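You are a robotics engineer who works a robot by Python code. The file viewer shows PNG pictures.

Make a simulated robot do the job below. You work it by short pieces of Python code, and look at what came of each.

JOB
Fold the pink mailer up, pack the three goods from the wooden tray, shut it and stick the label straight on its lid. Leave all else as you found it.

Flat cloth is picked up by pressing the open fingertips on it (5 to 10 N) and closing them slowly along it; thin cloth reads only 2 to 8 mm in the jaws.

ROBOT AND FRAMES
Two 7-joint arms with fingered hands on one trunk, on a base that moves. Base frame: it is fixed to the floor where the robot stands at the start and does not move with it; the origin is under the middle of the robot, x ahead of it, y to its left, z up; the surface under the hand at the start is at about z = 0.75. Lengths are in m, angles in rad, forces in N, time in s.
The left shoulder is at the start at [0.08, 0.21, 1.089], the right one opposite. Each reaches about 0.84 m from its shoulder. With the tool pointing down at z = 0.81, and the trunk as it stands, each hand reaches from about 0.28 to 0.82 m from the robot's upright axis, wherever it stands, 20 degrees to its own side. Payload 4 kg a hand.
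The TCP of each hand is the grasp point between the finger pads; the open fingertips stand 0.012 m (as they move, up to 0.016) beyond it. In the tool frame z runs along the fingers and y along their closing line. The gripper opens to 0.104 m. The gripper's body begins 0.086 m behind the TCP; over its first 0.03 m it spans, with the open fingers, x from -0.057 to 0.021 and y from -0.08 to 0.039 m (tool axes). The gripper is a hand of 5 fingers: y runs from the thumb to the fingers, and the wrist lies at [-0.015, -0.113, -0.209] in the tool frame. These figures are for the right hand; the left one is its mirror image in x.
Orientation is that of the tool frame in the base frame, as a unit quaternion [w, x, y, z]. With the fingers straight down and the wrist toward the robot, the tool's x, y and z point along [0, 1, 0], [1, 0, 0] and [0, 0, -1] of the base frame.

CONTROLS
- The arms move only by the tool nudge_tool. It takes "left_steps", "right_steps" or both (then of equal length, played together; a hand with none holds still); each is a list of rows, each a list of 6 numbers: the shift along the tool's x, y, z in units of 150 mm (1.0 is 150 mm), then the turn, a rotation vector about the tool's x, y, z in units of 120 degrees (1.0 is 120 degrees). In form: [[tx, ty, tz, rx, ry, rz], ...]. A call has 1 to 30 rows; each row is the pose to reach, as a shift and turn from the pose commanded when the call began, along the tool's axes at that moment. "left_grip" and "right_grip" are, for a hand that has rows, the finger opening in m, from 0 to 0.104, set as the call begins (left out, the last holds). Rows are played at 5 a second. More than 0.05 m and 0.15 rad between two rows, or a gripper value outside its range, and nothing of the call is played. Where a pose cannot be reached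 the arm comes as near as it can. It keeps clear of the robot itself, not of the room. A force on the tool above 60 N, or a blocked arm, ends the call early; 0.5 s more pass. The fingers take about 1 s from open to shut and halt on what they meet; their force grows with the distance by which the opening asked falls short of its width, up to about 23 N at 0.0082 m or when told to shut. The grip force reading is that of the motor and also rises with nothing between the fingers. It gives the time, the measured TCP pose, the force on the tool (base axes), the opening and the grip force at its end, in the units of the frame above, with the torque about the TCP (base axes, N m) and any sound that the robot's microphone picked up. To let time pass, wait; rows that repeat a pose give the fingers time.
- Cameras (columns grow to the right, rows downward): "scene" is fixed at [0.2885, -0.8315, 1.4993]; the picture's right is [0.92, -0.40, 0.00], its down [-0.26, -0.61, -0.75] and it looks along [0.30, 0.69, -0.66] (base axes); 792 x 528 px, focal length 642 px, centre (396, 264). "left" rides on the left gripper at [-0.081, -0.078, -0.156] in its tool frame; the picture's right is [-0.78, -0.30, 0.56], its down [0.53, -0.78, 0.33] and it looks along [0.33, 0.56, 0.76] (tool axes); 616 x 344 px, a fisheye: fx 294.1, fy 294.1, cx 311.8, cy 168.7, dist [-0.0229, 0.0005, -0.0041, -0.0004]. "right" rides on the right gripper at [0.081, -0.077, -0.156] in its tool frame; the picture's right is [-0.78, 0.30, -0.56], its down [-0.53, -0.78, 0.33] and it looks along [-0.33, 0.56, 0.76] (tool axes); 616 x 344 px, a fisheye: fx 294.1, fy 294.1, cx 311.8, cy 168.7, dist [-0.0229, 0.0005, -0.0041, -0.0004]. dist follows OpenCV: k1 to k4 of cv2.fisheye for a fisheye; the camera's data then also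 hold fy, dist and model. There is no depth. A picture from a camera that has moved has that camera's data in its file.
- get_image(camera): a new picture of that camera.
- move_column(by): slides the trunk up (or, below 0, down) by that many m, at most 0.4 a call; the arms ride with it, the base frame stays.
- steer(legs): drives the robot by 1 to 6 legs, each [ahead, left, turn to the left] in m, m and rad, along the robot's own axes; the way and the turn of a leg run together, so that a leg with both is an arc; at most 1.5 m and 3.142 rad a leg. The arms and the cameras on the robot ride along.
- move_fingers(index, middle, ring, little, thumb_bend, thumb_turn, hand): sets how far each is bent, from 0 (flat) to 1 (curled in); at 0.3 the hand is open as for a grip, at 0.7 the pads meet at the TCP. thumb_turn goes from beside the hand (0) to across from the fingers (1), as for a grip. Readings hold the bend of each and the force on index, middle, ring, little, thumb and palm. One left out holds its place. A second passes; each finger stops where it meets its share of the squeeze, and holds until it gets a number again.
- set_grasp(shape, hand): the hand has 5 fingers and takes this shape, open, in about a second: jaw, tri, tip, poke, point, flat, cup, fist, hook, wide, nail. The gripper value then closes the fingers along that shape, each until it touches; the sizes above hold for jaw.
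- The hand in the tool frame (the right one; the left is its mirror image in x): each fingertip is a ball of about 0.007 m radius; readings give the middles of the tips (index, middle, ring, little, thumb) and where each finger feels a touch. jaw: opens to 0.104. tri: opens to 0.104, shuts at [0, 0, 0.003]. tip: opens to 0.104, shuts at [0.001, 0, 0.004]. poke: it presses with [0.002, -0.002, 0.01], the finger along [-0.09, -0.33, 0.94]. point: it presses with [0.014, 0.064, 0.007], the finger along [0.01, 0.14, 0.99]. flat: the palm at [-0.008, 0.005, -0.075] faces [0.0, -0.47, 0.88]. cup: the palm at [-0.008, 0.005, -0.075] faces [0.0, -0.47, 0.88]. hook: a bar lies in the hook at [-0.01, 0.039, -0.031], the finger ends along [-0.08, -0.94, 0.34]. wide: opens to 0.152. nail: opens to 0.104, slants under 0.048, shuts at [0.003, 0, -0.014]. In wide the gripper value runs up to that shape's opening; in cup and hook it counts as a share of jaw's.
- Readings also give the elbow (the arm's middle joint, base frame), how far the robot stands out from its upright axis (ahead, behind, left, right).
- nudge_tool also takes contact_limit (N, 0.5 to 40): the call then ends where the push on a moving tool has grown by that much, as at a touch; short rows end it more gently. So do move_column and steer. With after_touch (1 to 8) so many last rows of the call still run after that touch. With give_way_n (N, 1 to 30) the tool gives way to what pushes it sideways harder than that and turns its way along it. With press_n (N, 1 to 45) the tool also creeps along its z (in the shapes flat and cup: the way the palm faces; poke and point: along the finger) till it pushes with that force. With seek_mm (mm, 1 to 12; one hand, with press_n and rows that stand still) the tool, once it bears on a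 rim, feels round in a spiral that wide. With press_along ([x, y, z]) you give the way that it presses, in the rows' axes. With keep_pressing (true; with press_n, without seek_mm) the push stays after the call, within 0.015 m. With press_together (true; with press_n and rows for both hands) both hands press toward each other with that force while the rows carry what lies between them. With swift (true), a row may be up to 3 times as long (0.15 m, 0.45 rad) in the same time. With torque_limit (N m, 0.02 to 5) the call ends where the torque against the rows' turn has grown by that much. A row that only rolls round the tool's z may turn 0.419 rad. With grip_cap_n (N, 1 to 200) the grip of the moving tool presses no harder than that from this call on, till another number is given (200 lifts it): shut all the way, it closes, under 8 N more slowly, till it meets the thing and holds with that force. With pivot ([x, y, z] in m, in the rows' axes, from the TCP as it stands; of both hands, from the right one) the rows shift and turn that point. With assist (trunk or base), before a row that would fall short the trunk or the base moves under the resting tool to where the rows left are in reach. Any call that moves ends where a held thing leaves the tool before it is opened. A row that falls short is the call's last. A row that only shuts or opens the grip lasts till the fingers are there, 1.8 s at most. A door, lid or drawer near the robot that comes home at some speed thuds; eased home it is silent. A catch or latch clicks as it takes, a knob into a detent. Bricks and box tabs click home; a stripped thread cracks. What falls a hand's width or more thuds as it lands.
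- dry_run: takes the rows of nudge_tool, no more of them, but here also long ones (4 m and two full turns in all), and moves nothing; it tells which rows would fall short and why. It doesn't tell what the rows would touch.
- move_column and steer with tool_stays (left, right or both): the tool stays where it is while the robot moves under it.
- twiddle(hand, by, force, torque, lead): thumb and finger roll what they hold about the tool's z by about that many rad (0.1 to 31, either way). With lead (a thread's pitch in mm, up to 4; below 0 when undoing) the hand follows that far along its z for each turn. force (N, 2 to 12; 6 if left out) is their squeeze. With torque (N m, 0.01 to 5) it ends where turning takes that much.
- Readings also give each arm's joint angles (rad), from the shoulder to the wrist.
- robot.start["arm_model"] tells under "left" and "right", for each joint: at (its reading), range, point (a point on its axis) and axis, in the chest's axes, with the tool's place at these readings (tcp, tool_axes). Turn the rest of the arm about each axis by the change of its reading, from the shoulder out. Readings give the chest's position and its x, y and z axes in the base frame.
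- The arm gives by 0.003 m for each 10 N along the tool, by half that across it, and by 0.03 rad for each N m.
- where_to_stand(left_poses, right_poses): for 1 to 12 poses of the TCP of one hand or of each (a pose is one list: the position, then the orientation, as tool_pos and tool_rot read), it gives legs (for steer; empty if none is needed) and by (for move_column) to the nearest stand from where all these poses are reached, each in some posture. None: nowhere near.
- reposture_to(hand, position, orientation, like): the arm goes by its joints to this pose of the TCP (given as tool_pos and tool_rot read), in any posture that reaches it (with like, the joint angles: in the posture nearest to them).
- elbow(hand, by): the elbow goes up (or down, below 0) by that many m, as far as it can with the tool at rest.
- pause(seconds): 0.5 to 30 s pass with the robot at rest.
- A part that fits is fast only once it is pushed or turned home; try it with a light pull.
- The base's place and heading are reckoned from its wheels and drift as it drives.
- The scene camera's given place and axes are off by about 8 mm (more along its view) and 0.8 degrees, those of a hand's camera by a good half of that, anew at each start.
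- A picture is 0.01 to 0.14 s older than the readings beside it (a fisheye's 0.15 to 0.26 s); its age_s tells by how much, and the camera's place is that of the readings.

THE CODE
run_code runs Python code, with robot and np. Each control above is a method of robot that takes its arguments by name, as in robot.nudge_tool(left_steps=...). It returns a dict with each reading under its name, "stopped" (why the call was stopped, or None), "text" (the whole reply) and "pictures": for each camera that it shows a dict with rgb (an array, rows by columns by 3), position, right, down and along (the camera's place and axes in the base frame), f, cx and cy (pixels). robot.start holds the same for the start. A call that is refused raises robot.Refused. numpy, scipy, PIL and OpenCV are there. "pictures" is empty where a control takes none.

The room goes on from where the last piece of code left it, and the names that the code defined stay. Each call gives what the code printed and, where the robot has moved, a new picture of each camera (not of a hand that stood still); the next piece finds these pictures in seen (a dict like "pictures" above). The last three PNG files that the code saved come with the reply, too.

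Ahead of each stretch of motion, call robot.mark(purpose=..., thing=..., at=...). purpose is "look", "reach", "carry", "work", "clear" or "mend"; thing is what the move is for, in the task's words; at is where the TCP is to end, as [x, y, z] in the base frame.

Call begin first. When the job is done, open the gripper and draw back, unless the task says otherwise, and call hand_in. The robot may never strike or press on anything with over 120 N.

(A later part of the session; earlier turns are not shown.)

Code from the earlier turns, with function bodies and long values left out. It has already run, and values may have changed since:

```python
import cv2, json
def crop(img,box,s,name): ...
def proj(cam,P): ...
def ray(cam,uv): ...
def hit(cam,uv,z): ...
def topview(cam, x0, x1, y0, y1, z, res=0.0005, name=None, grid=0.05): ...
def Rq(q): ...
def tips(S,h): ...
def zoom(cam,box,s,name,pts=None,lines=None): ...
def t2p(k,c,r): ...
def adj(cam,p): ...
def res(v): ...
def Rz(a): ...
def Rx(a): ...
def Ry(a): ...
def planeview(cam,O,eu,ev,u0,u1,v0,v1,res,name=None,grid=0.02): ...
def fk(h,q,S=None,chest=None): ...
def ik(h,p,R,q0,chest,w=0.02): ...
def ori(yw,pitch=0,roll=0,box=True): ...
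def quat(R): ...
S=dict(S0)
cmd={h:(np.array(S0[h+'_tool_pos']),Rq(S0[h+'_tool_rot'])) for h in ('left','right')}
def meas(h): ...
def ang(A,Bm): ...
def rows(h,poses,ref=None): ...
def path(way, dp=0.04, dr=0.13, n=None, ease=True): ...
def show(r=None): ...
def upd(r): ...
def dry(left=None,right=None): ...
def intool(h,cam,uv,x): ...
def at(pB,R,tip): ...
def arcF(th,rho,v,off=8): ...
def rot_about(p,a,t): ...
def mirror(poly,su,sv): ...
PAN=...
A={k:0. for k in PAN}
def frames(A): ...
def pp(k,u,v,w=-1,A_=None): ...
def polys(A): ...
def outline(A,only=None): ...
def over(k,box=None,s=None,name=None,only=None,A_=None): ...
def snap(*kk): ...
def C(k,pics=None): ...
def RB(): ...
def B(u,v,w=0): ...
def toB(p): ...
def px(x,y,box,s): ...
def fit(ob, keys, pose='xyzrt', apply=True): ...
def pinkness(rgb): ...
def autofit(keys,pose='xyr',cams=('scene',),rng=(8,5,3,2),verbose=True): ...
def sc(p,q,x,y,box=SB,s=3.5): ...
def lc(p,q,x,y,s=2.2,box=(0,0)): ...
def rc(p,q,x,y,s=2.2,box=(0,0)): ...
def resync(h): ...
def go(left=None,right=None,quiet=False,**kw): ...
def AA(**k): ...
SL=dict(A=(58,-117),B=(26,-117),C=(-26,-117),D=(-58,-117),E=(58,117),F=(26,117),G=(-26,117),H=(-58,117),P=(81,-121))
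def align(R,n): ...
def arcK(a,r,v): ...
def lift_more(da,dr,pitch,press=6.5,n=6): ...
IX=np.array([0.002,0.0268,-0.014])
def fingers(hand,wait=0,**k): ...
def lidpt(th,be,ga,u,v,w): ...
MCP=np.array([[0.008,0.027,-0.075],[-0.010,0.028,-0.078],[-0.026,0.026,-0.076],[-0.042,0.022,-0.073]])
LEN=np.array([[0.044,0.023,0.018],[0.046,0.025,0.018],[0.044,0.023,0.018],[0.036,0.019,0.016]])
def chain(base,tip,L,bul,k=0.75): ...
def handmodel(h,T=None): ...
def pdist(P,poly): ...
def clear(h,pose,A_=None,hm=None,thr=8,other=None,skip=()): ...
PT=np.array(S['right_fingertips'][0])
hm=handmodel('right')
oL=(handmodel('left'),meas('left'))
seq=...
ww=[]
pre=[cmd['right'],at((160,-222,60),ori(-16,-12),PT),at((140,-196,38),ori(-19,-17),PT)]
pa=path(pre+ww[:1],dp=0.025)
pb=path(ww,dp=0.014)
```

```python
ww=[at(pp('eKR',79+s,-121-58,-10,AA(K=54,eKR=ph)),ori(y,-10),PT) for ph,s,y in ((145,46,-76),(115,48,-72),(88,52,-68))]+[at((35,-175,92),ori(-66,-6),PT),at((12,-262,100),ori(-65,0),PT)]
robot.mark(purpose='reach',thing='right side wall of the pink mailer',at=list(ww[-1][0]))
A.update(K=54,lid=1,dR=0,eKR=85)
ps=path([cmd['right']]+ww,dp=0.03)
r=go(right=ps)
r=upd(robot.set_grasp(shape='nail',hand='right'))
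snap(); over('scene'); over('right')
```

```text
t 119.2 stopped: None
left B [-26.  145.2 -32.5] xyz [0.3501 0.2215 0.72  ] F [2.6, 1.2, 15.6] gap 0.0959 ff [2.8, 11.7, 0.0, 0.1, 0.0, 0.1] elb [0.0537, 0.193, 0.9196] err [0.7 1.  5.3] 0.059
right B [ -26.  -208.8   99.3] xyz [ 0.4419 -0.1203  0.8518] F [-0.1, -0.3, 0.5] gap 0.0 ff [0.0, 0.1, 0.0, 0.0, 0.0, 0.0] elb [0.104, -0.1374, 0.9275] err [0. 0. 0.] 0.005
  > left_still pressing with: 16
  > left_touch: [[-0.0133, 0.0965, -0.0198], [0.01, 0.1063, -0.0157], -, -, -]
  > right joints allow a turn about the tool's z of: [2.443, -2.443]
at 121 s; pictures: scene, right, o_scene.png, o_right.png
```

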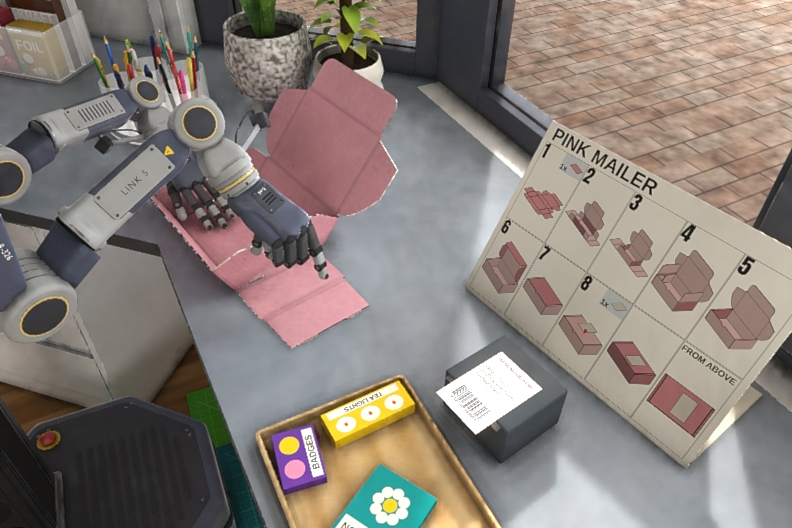

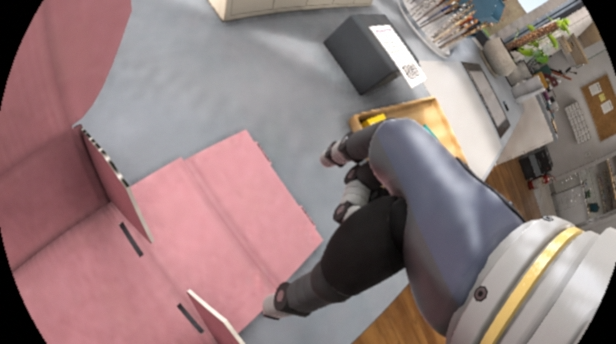

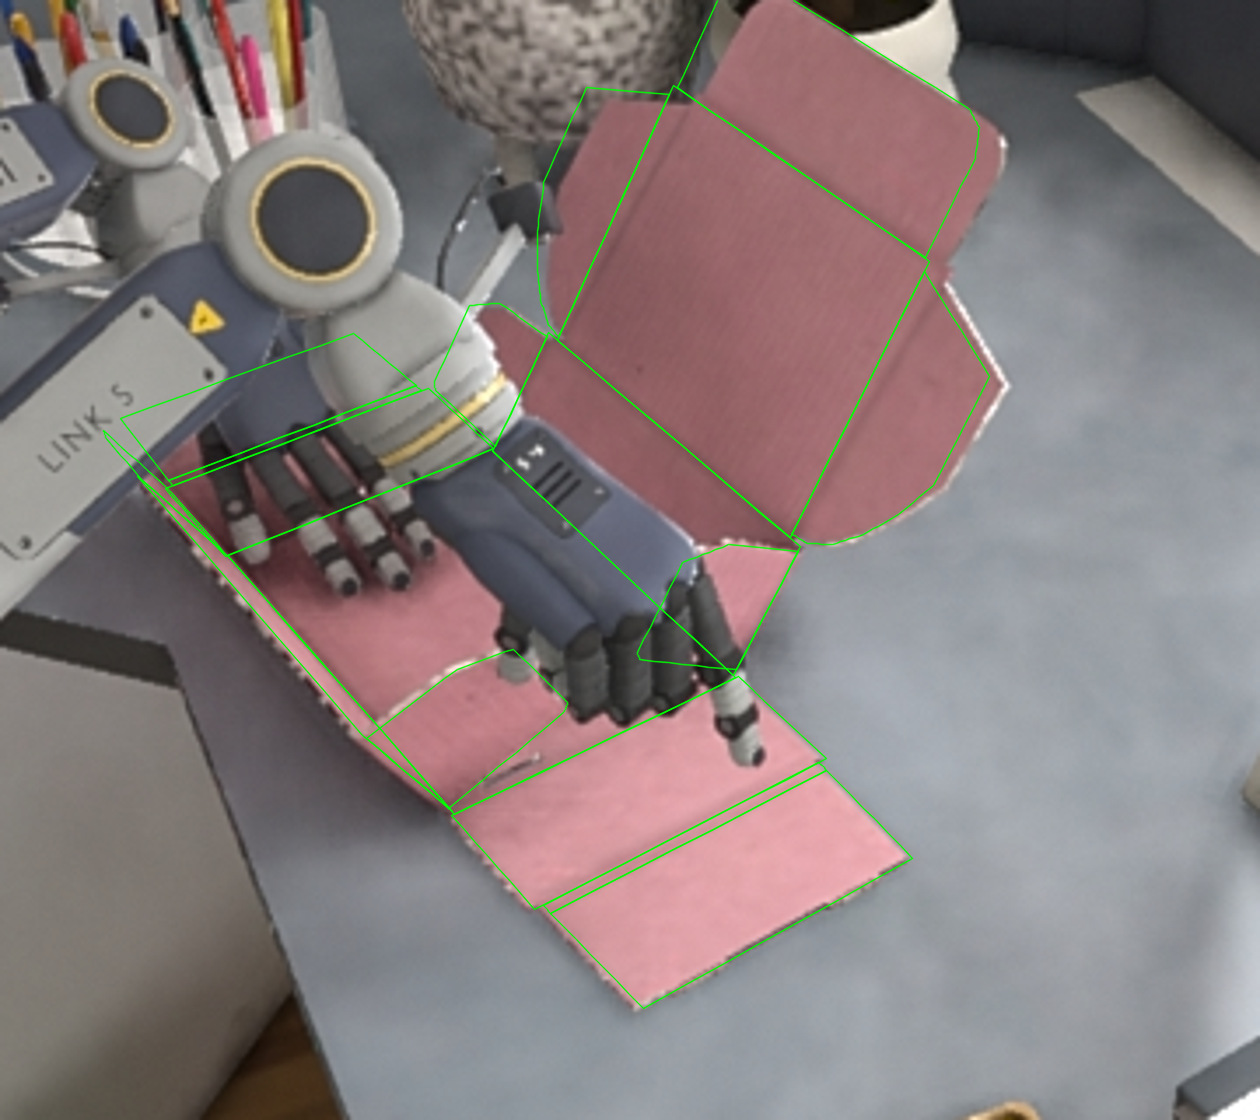

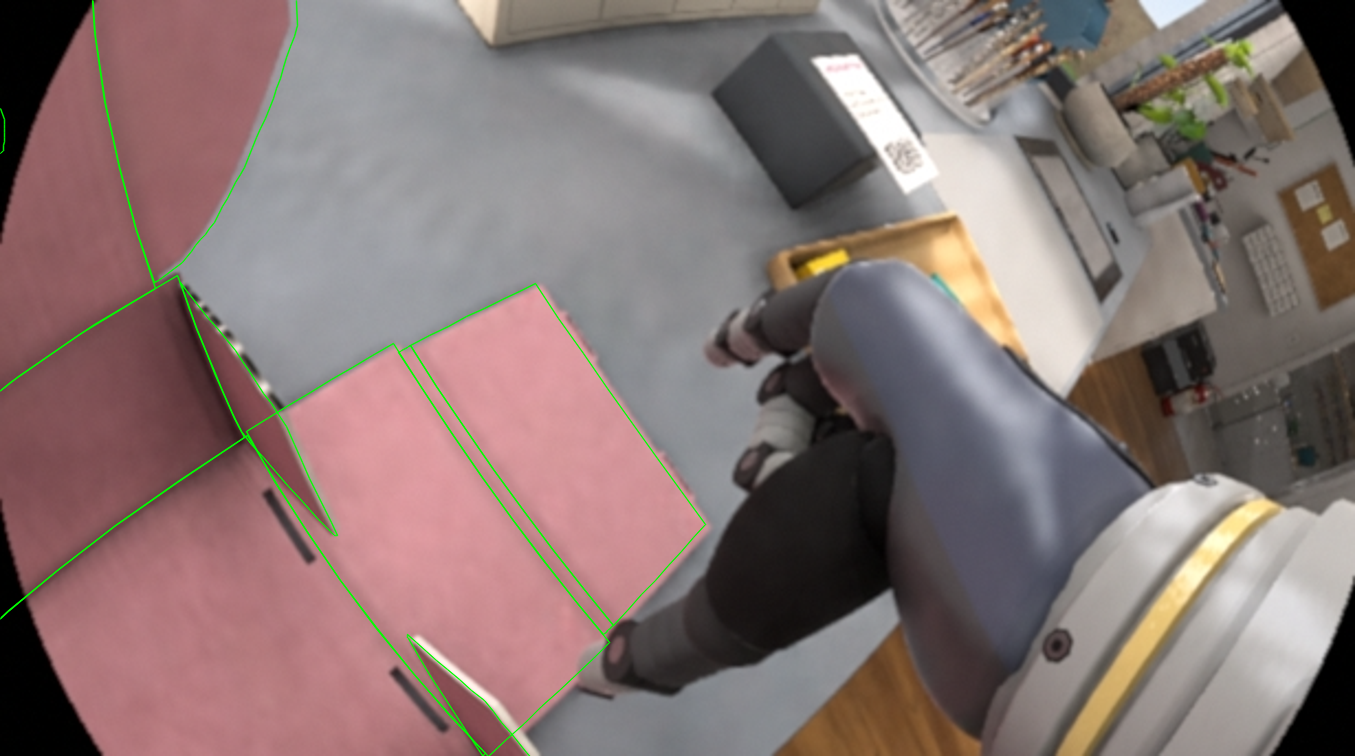

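```python
A.update(K=52,lid=0)
fit([rc('iR',(73,-278),542,284),rc('iR',(-73,-278),710,524),rc('base',SL['A'],268,491),rc('base',SL['B'],311,560),rc('base',SL['C'],395,670),rc('base',SL['D'],445,729),sc('iR',(73,-278),907,856),sc('iR',(-73,-278),637,1006)],[],'xyr')
Rh=ori(-65,4)
robot.mark(purpose='reach',thing='edge of the right side wall (get the nail under it)',at=list(at((4,-284,4),Rh,IX)[0]))
r=go(right=path([cmd['right'],at((8,-294,42),Rh,IX)],dp=0.015),right_grip=0.04,quiet=True)
fingers('right',wait=2.8,middle=0.0,thumb_bend=0.62,thumb_turn=0.25)
IX=np.array(S['right_fingertips'][0])
r=go(right=path([cmd['right'],at((8,-294,11),Rh,IX)],dp=0.015),quiet=True)
dn=list(Rh.T@np.array([0,0,-1.])); p,R=cmd['right']
r=go(right=[(p+[0,0,-0.003],R)]+[(p+[0,0,-0.004],R)]*5,press_n=3.5,press_along=dn)
print(np.round(toB(tips(S,'right')),1))
```

```text
c [0.411  0.0866 0.7525] yaw 15.0 tilt [0. 0.] {} res [1.3 1.  0.6 0.4 0.8 0.6 1.4 1.4]
126.9 [0.64, 0.16, 0.95, 0.96, 0.46, 0.49] [[0.0011, 0.0272, -0.0136], [-0.0105, 0.0837, -0.0081], [-0.0256, -0.0075, -0.0551], [-0.0362, -0.0072, -0.0615], [0.0677, -0.0148, -0.0186]] [0.0, 0.1, 0.0, 0.0, 0.0, 0.1] None [ 0.5 -0.5 -0.6]
t 129.9 stopped: None
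left B [-23.7 144.4 -34.2] xyz [0.3507 0.2199 0.7183] F [1.5, 1.7, 15.6] gap 0.0959 ff [4.6, 11.2, 0.0, 0.1, 0.1, 0.0] elb [0.0541, 0.192, 0.9197] err [ 1.3 -0.6  3.6] 0.059
right B [  -5.6 -274.   -10.8] xyz [ 0.4765 -0.1795  0.7417] F [-0.2, -0.3, 3.4] gap 0.077 ff [3.3, 0.0, 0.1, 0.0, 0.1, 0.1] elb [0.0937, -0.168, 0.9199] err [-0.1 -0.   1. ] 0.008
  > left_mean force: [1.76, 1.28, 15.93]
  > left_still pressing with: 16
  > left_touch: [[-0.0116, 0.0952, -0.0194], [0.0097, 0.1052, -0.0152], -, -, -]
  > right_mean force: [-0.07, -0.3, 2.53]
  > right_touch: [[0.0052, 0.0224, -0.0066], -, -, -, -]
  > right joints allow a turn about the tool's z of: [2.269, -4.014]
[[   6.3 -297.2    4.9]
 [  28.5 -373.1   16.7]
 [ -33.8 -274.1   43.5]
 [ -43.6 -278.4   49.9]
 [  65.5 -229.3   25.4]]
at 130 s; pictures: scene, right
```

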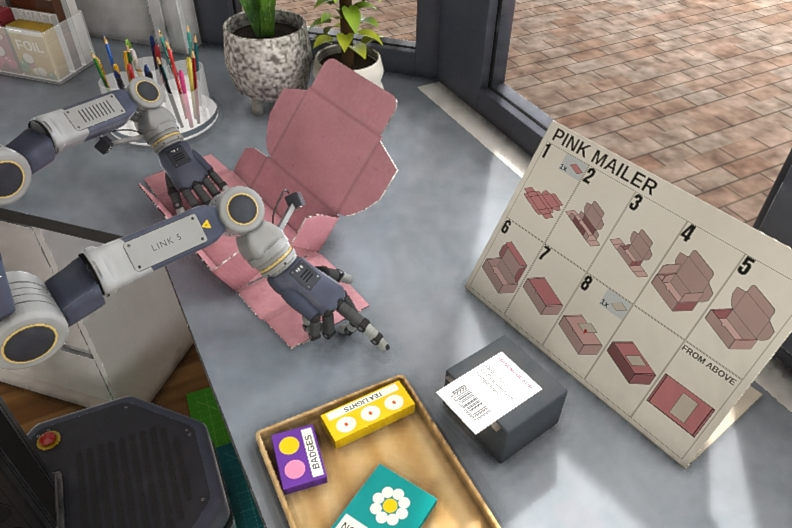

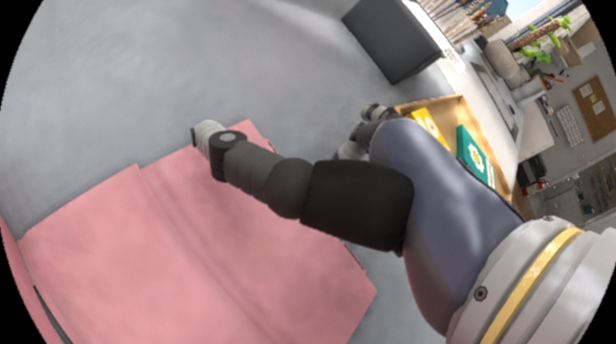

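```python
import time, inspect
show()
snap()
over('scene'); over('right'); over('left')
```

```text
t 129.9 stopped: None
left B [-23.7 144.4 -34.2] xyz [0.3507 0.2199 0.7183] F [1.5, 1.7, 15.6] gap 0.0959 ff [4.6, 11.2, 0.0, 0.1, 0.1, 0.0] elb [0.0541, 0.192, 0.9197] err [ 1.3 -0.6  3.6] 0.059
right B [  -5.6 -274.   -10.8] xyz [ 0.4765 -0.1795  0.7417] F [-0.2, -0.3, 3.4] gap 0.077 ff [3.3, 0.0, 0.1, 0.0, 0.1, 0.1] elb [0.0937, -0.168, 0.9199] err [-0.1 -0.   1. ] 0.008
  > left_mean force: [1.76, 1.28, 15.93]
  > left_still pressing with: 16
  > left_touch: [[-0.0116, 0.0952, -0.0194], [0.0097, 0.1052, -0.0152], -, -, -]
  > right_mean force: [-0.07, -0.3, 2.53]
  > right_touch: [[0.0052, 0.0224, -0.0066], -, -, -, -]
  > right joints allow a turn about the tool's z of: [2.269, -4.014]
at 130 s; pictures: o_scene.png, o_right.png, o_left.png
```

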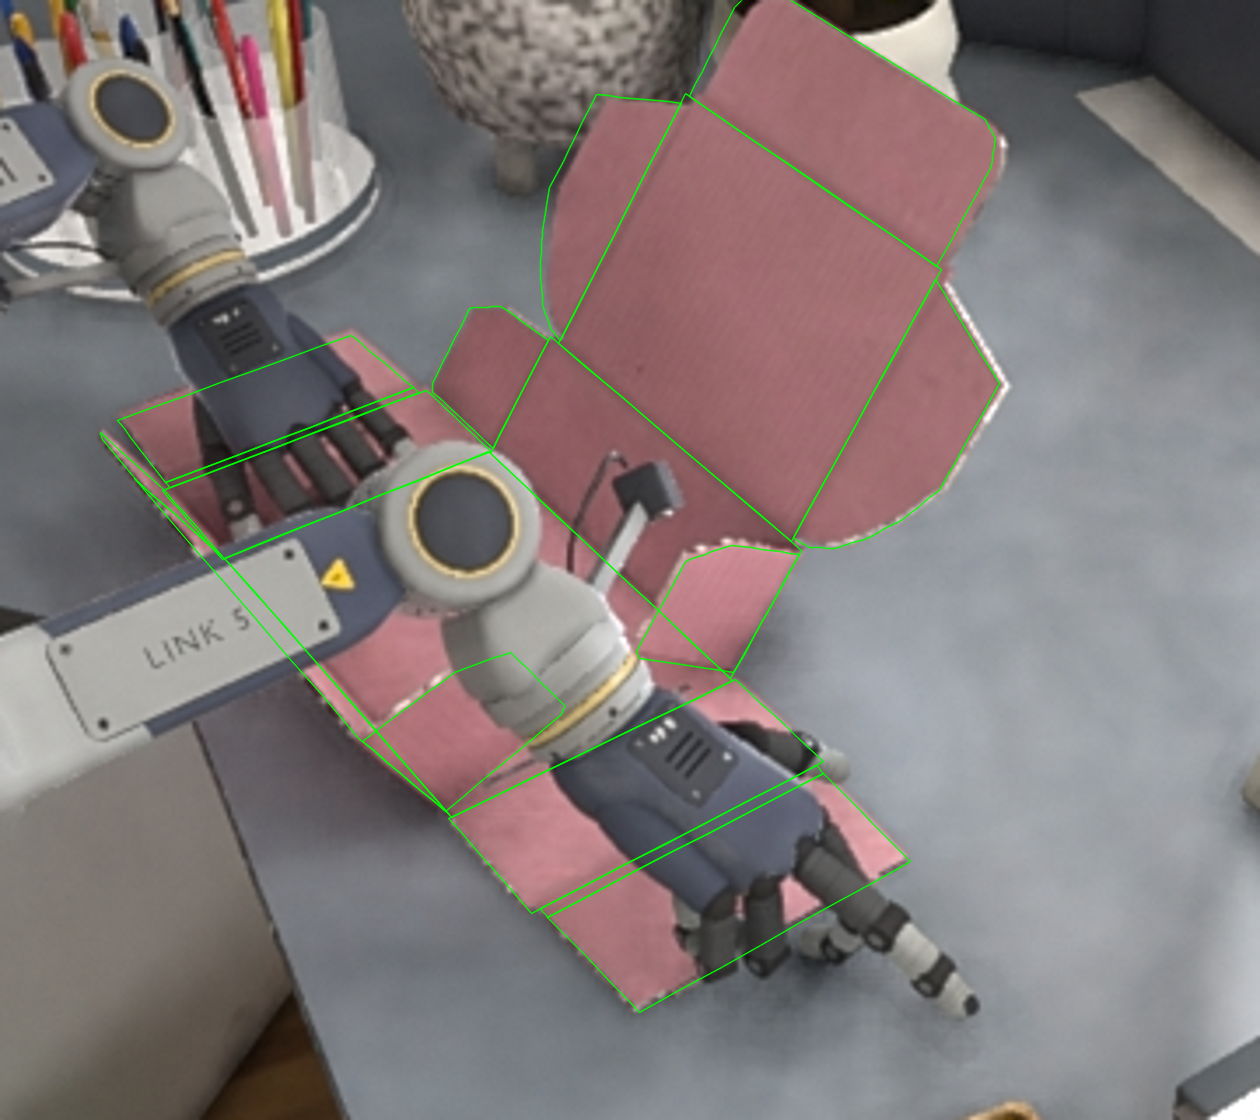

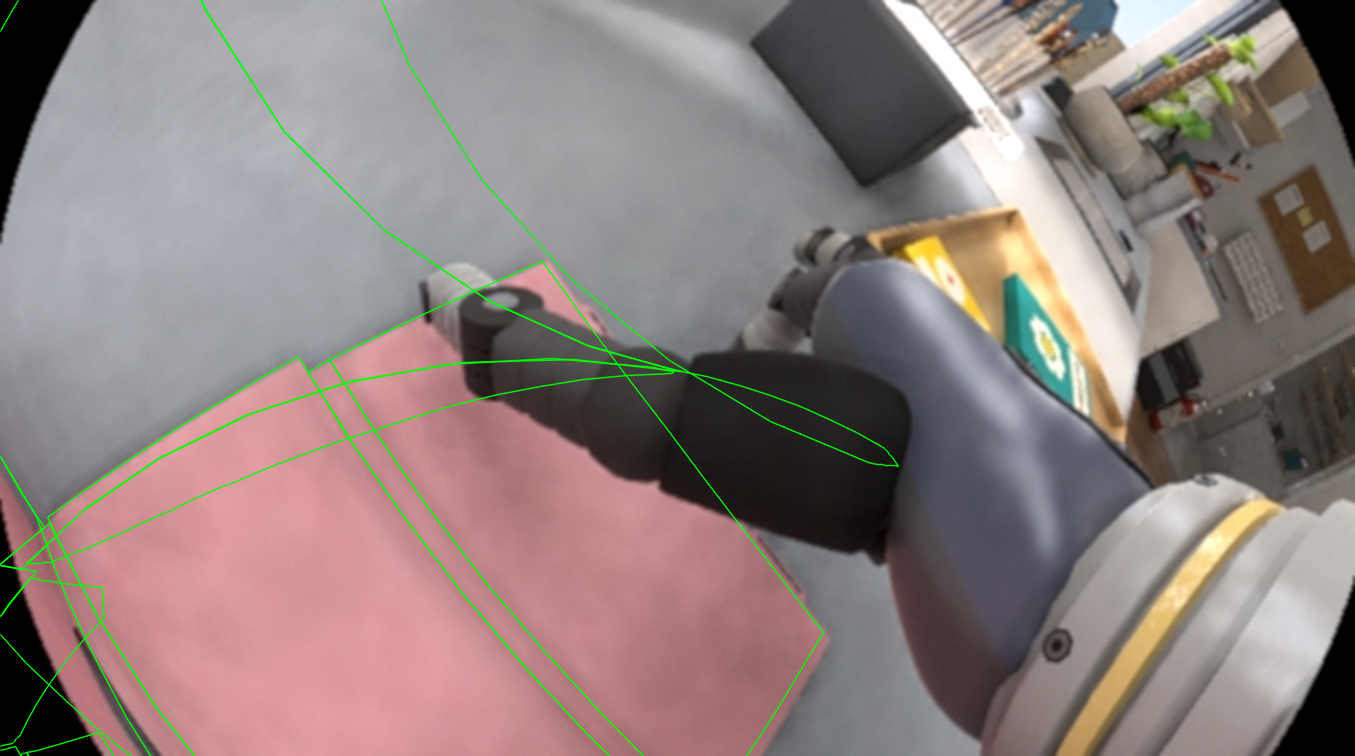

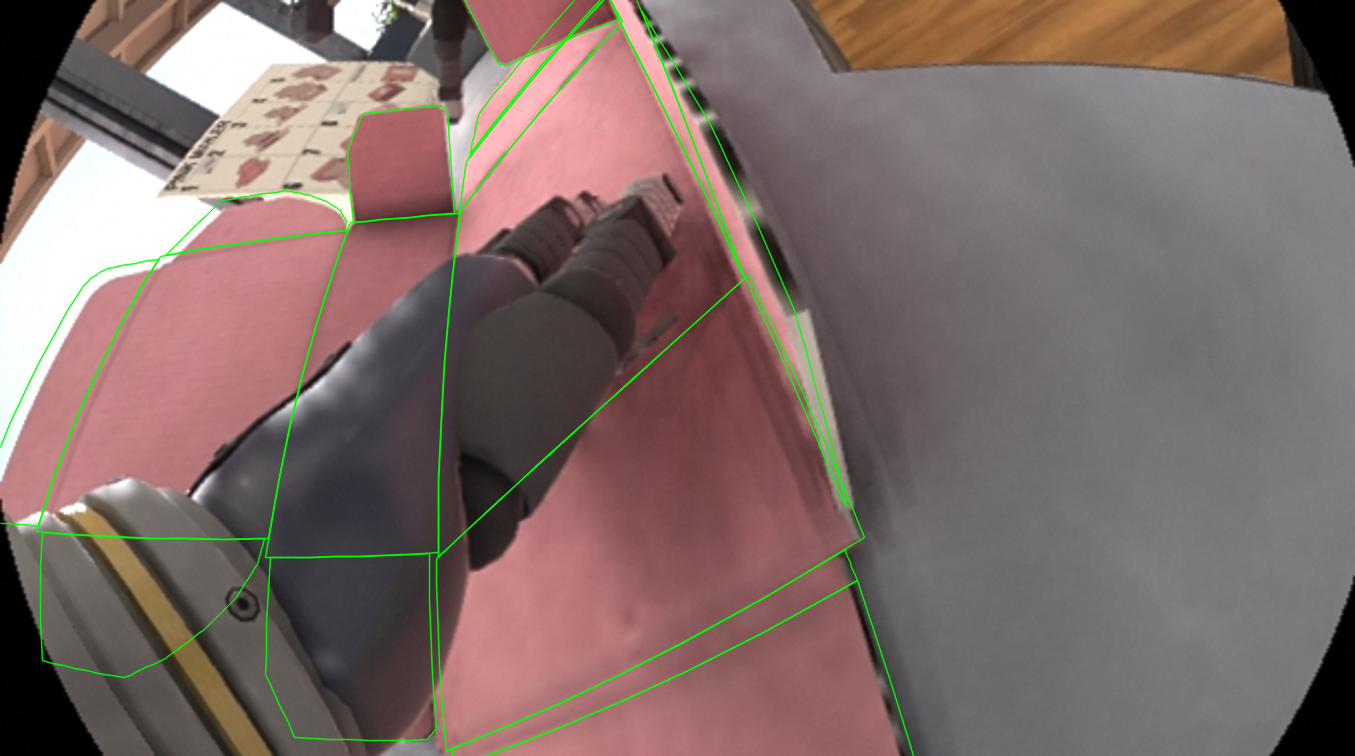

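```python
Rh=cmd['right'][1]
p0=cmd['right'][0].copy()
dv=RB()@np.array([0,1,0.])
robot.mark(purpose='reach',thing="the mailer's right side flap edge",at=list(p0+dv*0.018))
r=go(right=[(p0+dv*d,Rh) for d in (0.005,0.010,0.013,0.015,0.017,0.018)],contact_limit=4.5)
print(np.round(np.array(S['right_ft_force'])@RB(),2), np.round(toB(tips(S,'right')),1), S['right_fingertips'][0])
```

```text
t 131.6 stopped: None
left B [-23.6 144.6 -33.9] xyz [0.3508 0.2202 0.7186] F [1.9, 2.4, 15.5] gap 0.0002 ff [4.2, 11.4, 0.1, 0.0, 0.0, 0.1] elb [0.0527, 0.193, 0.9202] err [ 1.4 -0.3  3.9] 0.057
right B [  -5.8 -256.2  -10.7] xyz [ 0.4717 -0.1624  0.7418] F [0.7, -1.8, 5.4] gap 0.078 ff [5.7, 0.1, 0.1, 0.1, 0.0, 0.0] elb [0.0913, -0.1653, 0.922] err [-0.2 -0.3  1.1] 0.013
  > left_still pressing with: 16
  > left_touch: [[-0.012, 0.0964, -0.02], [0.0097, 0.1051, -0.0155], -, -, -]
  > right_touch: [[0.0043, 0.0255, -0.0072], -, -, -, -]
  > right joints allow a turn about the tool's z of: [2.094, -4.014]
[ 0.21 -1.92  5.4 ] [[   6.6 -281.     5.7]
 [  28.2 -355.3   17.3]
 [ -34.2 -256.1   43.5]
 [ -43.9 -260.4   49.9]
 [  65.3 -211.4   25.5]] [0.0009, 0.0289, -0.0141]
at 132 s; pictures: scene, right, left
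```

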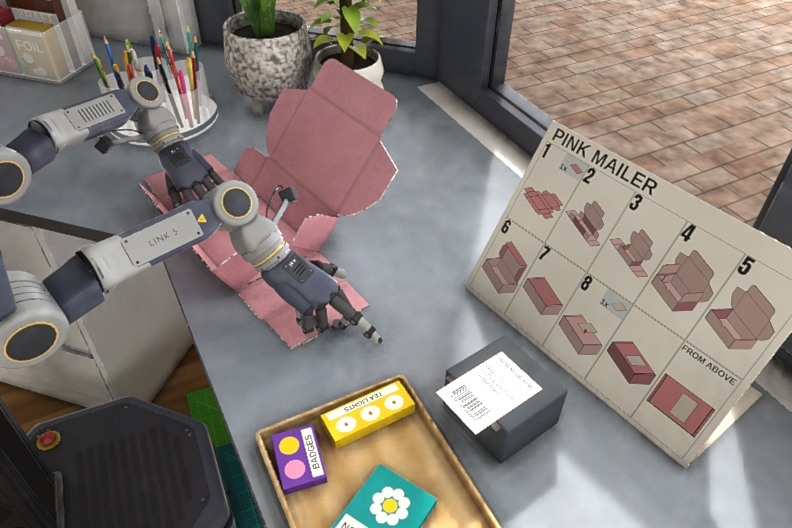

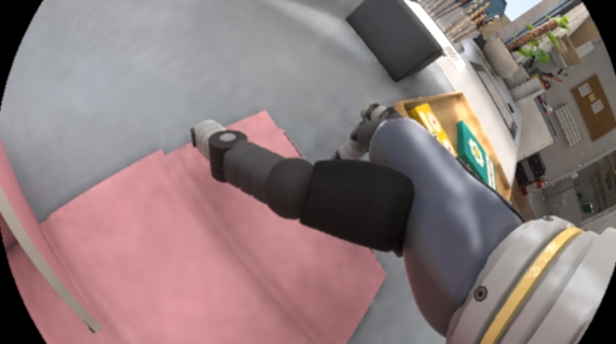

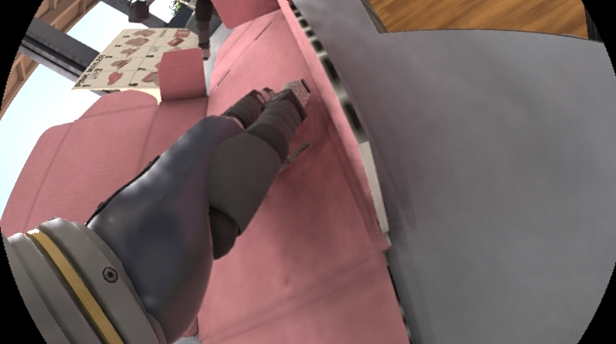

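```python
print(S['left_bend'],S['left_fingertips'])
p0=cmd['right'][0].copy()
r=go(right=[(p0+dv*d+np.array([0,0,0.0002*i]),Rh) for i,d in enumerate((0.002,0.0035))],contact_limit=4.5,quiet=True)
print(r['stopped'],np.round(np.array(S['right_ft_force'])@RB(),2), np.round(toB(tips(S,'right'))[0],1), S['right_fingertips'][0],S['right_touch'],S['right_finger forces'])
snap('right'); zoom(C('right'),(250,70,450,220),6,'z.png')
```

```text
[0.0, 0.0, 0.0, 0.0, 0.71, 0.0] [[-0.0126, 0.0959, -0.025], [0.0103, 0.1056, -0.0196], [0.0316, 0.0984, -0.024], [0.0549, 0.0754, -0.036], [-0.0403, 0.0568, -0.0477]]
None [ 0.92 -3.14  4.  ] [   7.2 -280.4    6.9] [0.0015, 0.0305, -0.0148] [[0.0044, 0.0275, -0.0074], None, None, None, None] [5.7, 0.1, 0.0, 0.0, 0.0, 0.1]
at 132 s; pictures: scene, z.png
```

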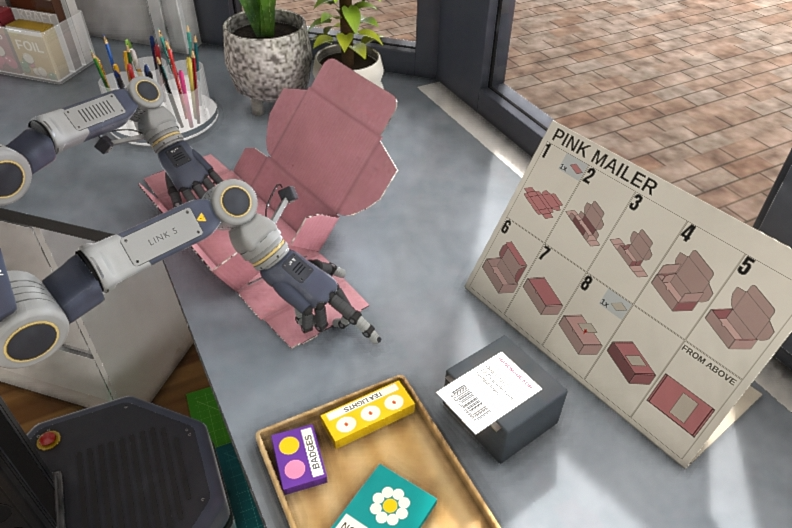

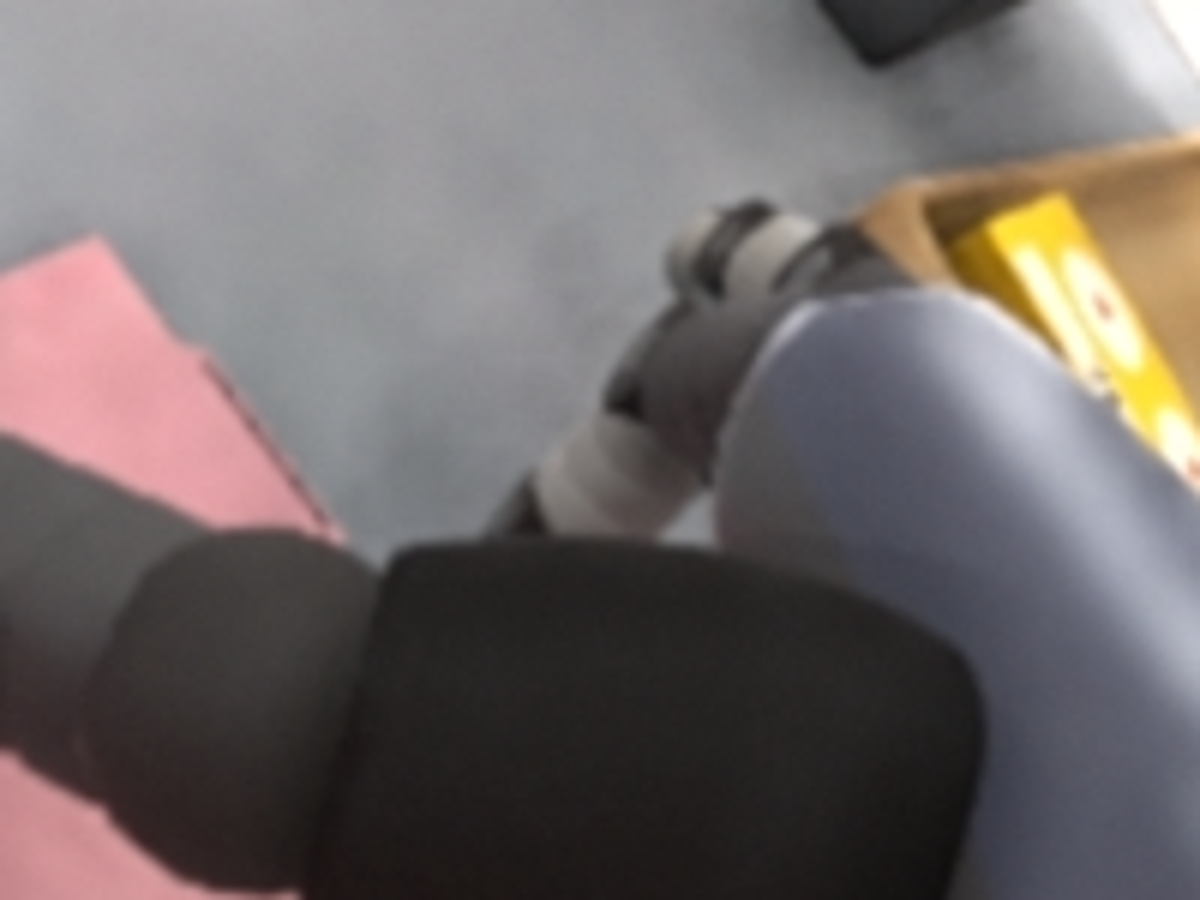

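```python
p0=cmd['right'][0].copy()
ps=[(p0+np.array([0,0,z/1000])+dv*(0.0006*min(1,z/4)+0.0030*(z/30)**2),Rh) for z in (2,5,10,16,22,27,30)]
robot.mark(purpose='work',thing="the mailer's right side flap: lift its edge",at=list(ps[-1][0]))
r=go(right=ps,quiet=True)
print(r['stopped'],np.round(np.array(S['right_ft_force'])@RB(),2), np.round(toB(tips(S,'right'))[0],1), S['right_fingertips'][0],S['right_touch'] if 'right_touch' in r else None,S['right_finger forces'])
snap(); over('scene',box=(200,200,420,380),s=5,A_=AA(oR=6.6,sR=3.4,iR=3.1),only=['oR','sR','iR'])
```

```text
None [-0.26 -4.07 -0.3 ] [   6.2 -275.1   31.1] [0.0009, 0.031, -0.0129] [[0.0039, 0.0288, -0.0057], None, None, None, None] [3.0, 0.0, 0.0, 0.1, 0.0, 0.0]
at 134 s; pictures: scene, right, left, o_scene.png
```

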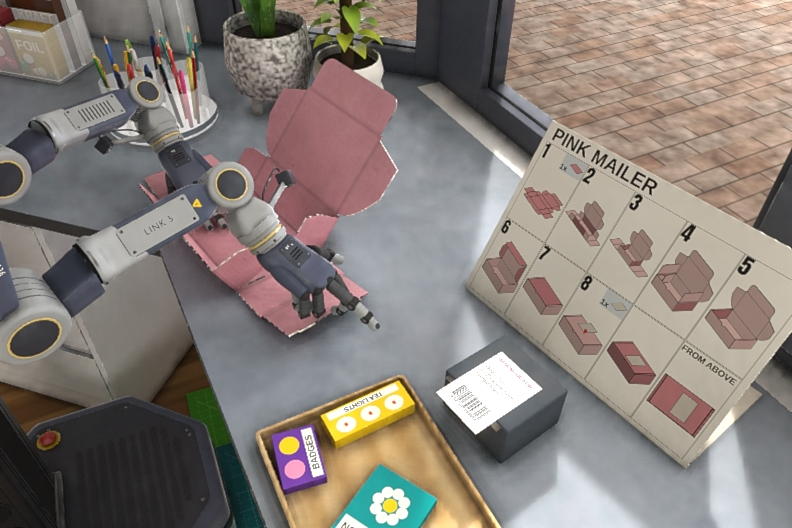

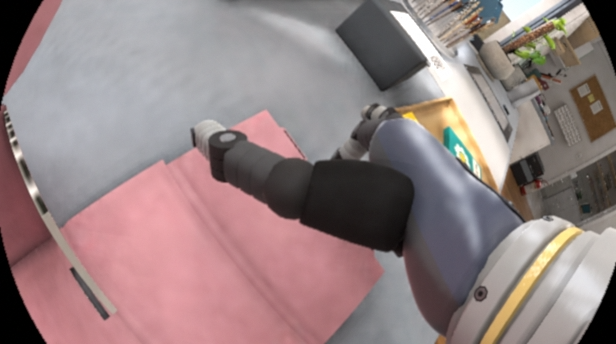

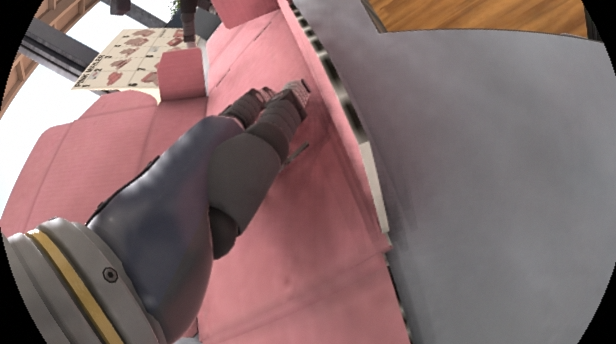

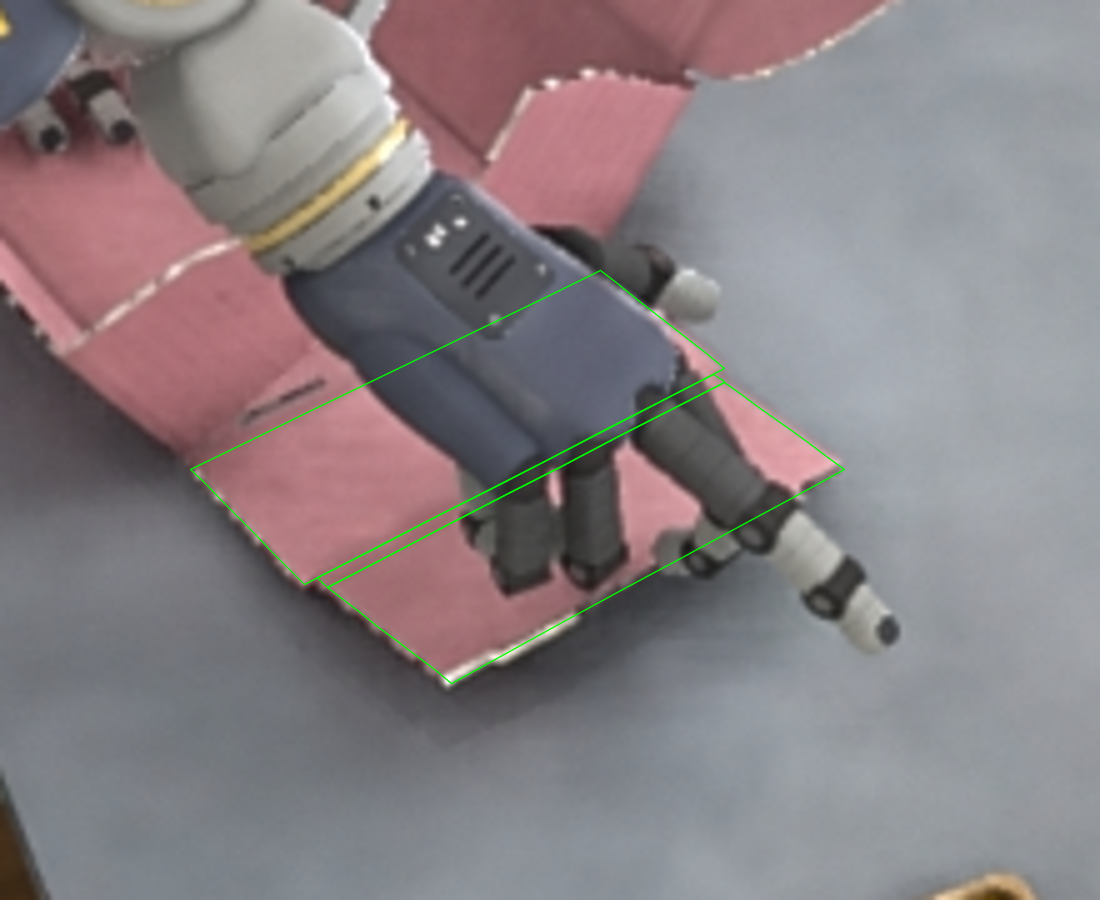

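```python
r=fingers('right',wait=1.2,middle=0.64)
print(np.round(toB(tips(S,'right')),1))
if S['right_finger forces'][0]>1 or S['right_finger forces'][1]>0.2:
    r=fingers('right',wait=0.6,middle=0.77,index=0.4)
    print(np.round(toB(tips(S,'right')),1))
snap(); over('scene',box=(200,200,420,380),s=5,A_=AA(oR=6.6,sR=3.4,iR=3.1),only=['oR','sR','iR'])
```

```text
136.6 [0.6, 0.62, 0.95, 0.96, 0.63, 0.2] [[0.0005, 0.0301, -0.0132], [-0.0122, 0.0172, 0.0031], [-0.0256, -0.0075, -0.0551], [-0.0362, -0.0072, -0.0615], [0.0834, -0.0079, -0.0368]] [3.5, 1.1, 0.0, 0.0, 0.1, 0.0] [[0.0043, 0.0277, -0.0072], [-0.0116, 0.0209, -0.005], None, None, None] [-0.3 -5.   0.7]
[[   5.8 -277.9   31.6]
 [ -10.6 -272.6   14.4]
 [ -34.8 -251.9   70.6]
 [ -44.5 -256.1   77. ]
 [  64.6 -207.3   52.2]]
138.5 [0.44, 0.76, 0.95, 0.96, 0.63, 0.2] [[0.0032, 0.0447, -0.0012], [-0.0097, -0.0043, -0.0072], [-0.0249, -0.0069, -0.0559], [-0.0362, -0.0072, -0.0615], [0.0834, -0.0079, -0.0368]] [0.0, 1.9, 1.0, 0.1, 0.0, 0.0] [None, [-0.0132, 0.0181, -0.0249], [-0.0309, 0.0114, -0.0297], None, None] [ 0.8 -1.2 -0.9]
[[  16.7 -288.4   21.5]
 [ -15.7 -249.1   24. ]
 [ -32.  -250.    72.4]
 [ -42.5 -254.1   78. ]
 [  66.4 -204.7   53. ]]
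at 138 s; pictures: scene, right, left, o_scene.png
```

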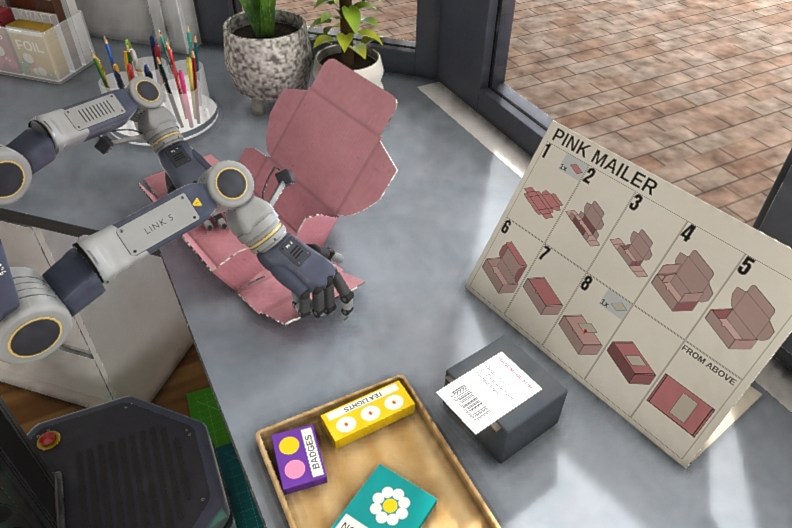

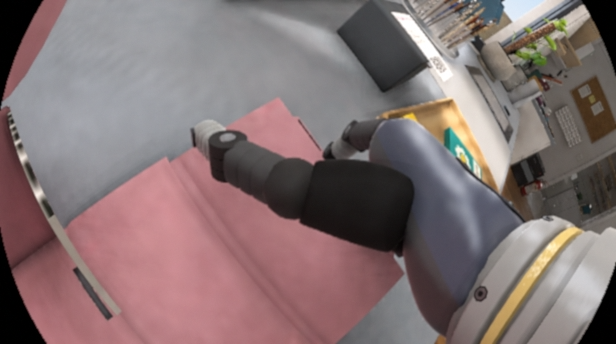

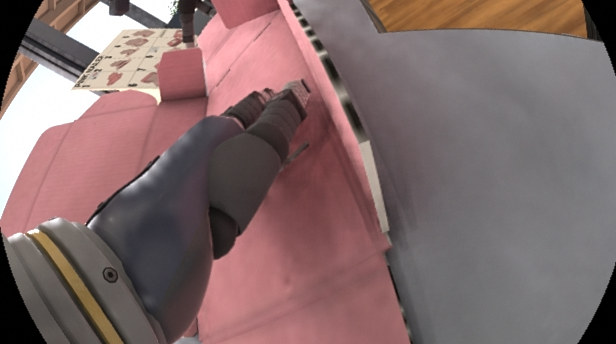

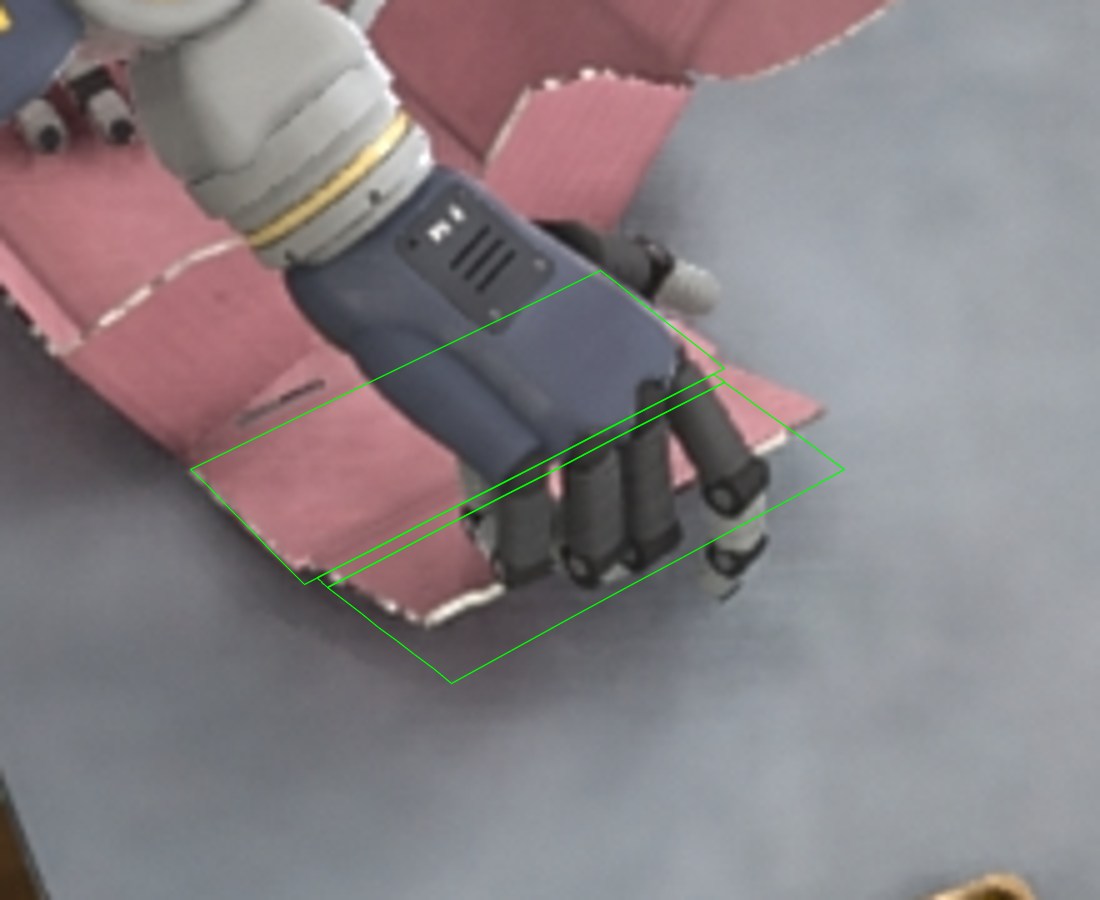

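```python
TM=np.array([-0.010,-0.003,-0.006])
print(np.round(toB(cmd['right'][0]+Rh@TM),1))
prof=[(14,10,9),(22,11,10),(32,13,11),(44,13,11),(56,12,11),(68,12,10),(80,12,10),(90,13,11),(99,15,13),(107,17,15)]
hmR=handmodel('right'); hmL=handmodel('left')
ps=[]
for h1,h2,h3 in prof:
    A_=AA(oR=h1,sR=h2,iR=h3)
    q=pp('iR',-15.5,-205.5-50,-9,A_); ps.append(at(q,Rh,TM))
    print(h1,np.round(q,1),'edge',np.round(pp('iR',0,-278,-1,A_),0),clear('right',ps[-1],A_,hmR,other=(hmL,meas('left'))))
dry(right=ps)
```

```text
[ -16.  -250.    24.2]
14 [ -15.5 -249.    40.6] edge [   0. -263.   60.] mid1/iR:-3 mid2/iR:-2 ring1/iR:1 ring0/iR:3 mid0/iR:6 lit0/iR:7 lit1/iR:7
22 [ -15.5 -240.9   59.3] edge [   0. -252.   80.] mid2/iR:-2 ring1/iR:0 mid1/iR:1 ring0/iR:5 lit1/iR:6 lit0/iR:7
32 [ -15.5 -226.6   80.8] edge [   0. -233.  104.] mid2/iR:-2 ring1/iR:-1 ring2/iR:5 mid1/iR:6 lit1/iR:6
44 [ -15.5 -207.4  100.6] edge [   0. -208.  124.] mid2/iR:-2 ring1/iR:-1 ring2/iR:4 lit1/iR:7
56 [ -15.5 -185.3  115.6] edge [   0. -182.  139.] mid2/iR:-2 ring1/iR:2 ring2/iR:5
68 [ -15.5 -160.6  125.9] edge [   0. -153.  148.] mid2/iR:-1 ring1/iR:5
80 [ -15.5 -133.4  130.9] edge [   0. -121.  151.] mid2/iR:-1
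90 [ -15.5 -108.5  130.3] edge [  0. -92. 148.] mid2/iR:-1
99 [-15.5 -84.8 124.7] edge [  0. -65. 138.] mid2/iR:0
107 [-15.5 -64.7 115.9] edge [  0. -42. 125.] mid2/iR:0
every row is in reach
right fingertips at the last pose, as now bent (base frame): [[0.451, -0.006, 0.865], [0.41, 0.023, 0.869], [0.395, 0.018, 0.916], [0.385, 0.012, 0.922], [0.479, 0.087, 0.897]]
at 138 s; pictures: scene
```

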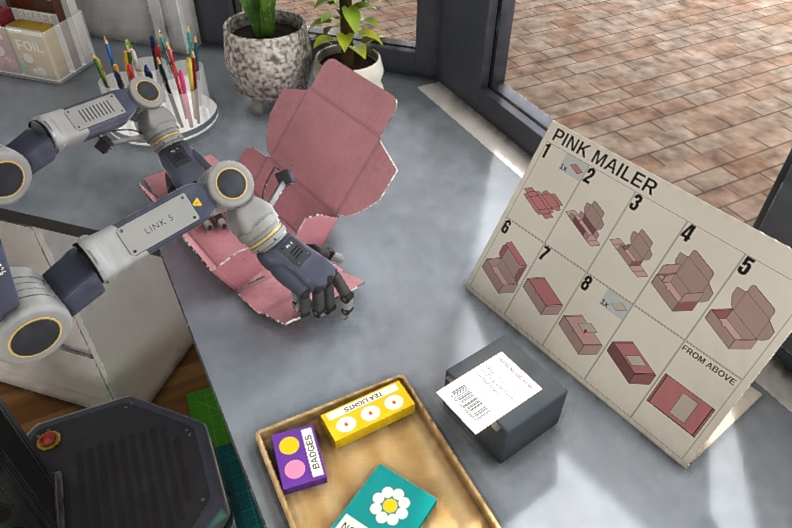

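```python
ps=[]
for (h1,h2,h3),s in zip(prof,(51,52.5,53.5,54,54,53,52,51,50,50)):
    ps.append(at(pp('iR',-15.5,-205.5-s,-9,AA(oR=h1,sR=h2,iR=h3)),Rh,TM))
pa=path([cmd['right']]+ps,dp=0.024)
print(len(pa))
robot.mark(purpose='work',thing="the mailer's right side wall: fold it up to set the crease",at=list(pa[-1][0]))
r=go(right=pa)
print(np.round(np.array(S['right_ft_force'])@RB(),2), np.round(toB(tips(S,'right'))[1],1), S['right_fingertips'][1])
snap(); over('scene',A_=AA(oR=107,sR=17,iR=15)); over('left',A_=AA(oR=107,sR=17,iR=15))
```

```text
12
t 141.4 stopped: None
left B [-24.  145.3 -33. ] xyz [0.3502 0.2207 0.7195] F [0.0, 0.7, 17.5] gap 0.0 ff [8.5, 8.6, 0.0, 0.0, 0.0, 0.0] elb [0.0542, 0.1941, 0.9177] err [0.8 0.2 4.8] 0.061
right B [ -4.1 -59.4 109.9] xyz [0.4224 0.0281 0.8624] F [0.5, -0.2, 1.9] gap 0.0884 ff [0.0, 1.7, 0.1, 0.0, 0.0, 0.1] elb [0.1182, -0.0697, 0.958] err [0. 0. 0.] 0.007
  > left_still pressing with: 16
  > left_touch: [[-0.0118, 0.0947, -0.0185], [0.01, 0.104, -0.0143], -, -, -]
  > right_touch: [-, [-0.006, -0.0184, -0.0112], -, -, -]
  > right joints allow a turn about the tool's z of: [1.745, -5.061]
[ 0.43 -0.32  1.9 ] [-18.8 -51.7 125. ] [-0.0101, -0.012, -0.0161]
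at 141 s; pictures: scene, right, o_scene.png, o_left.png
```

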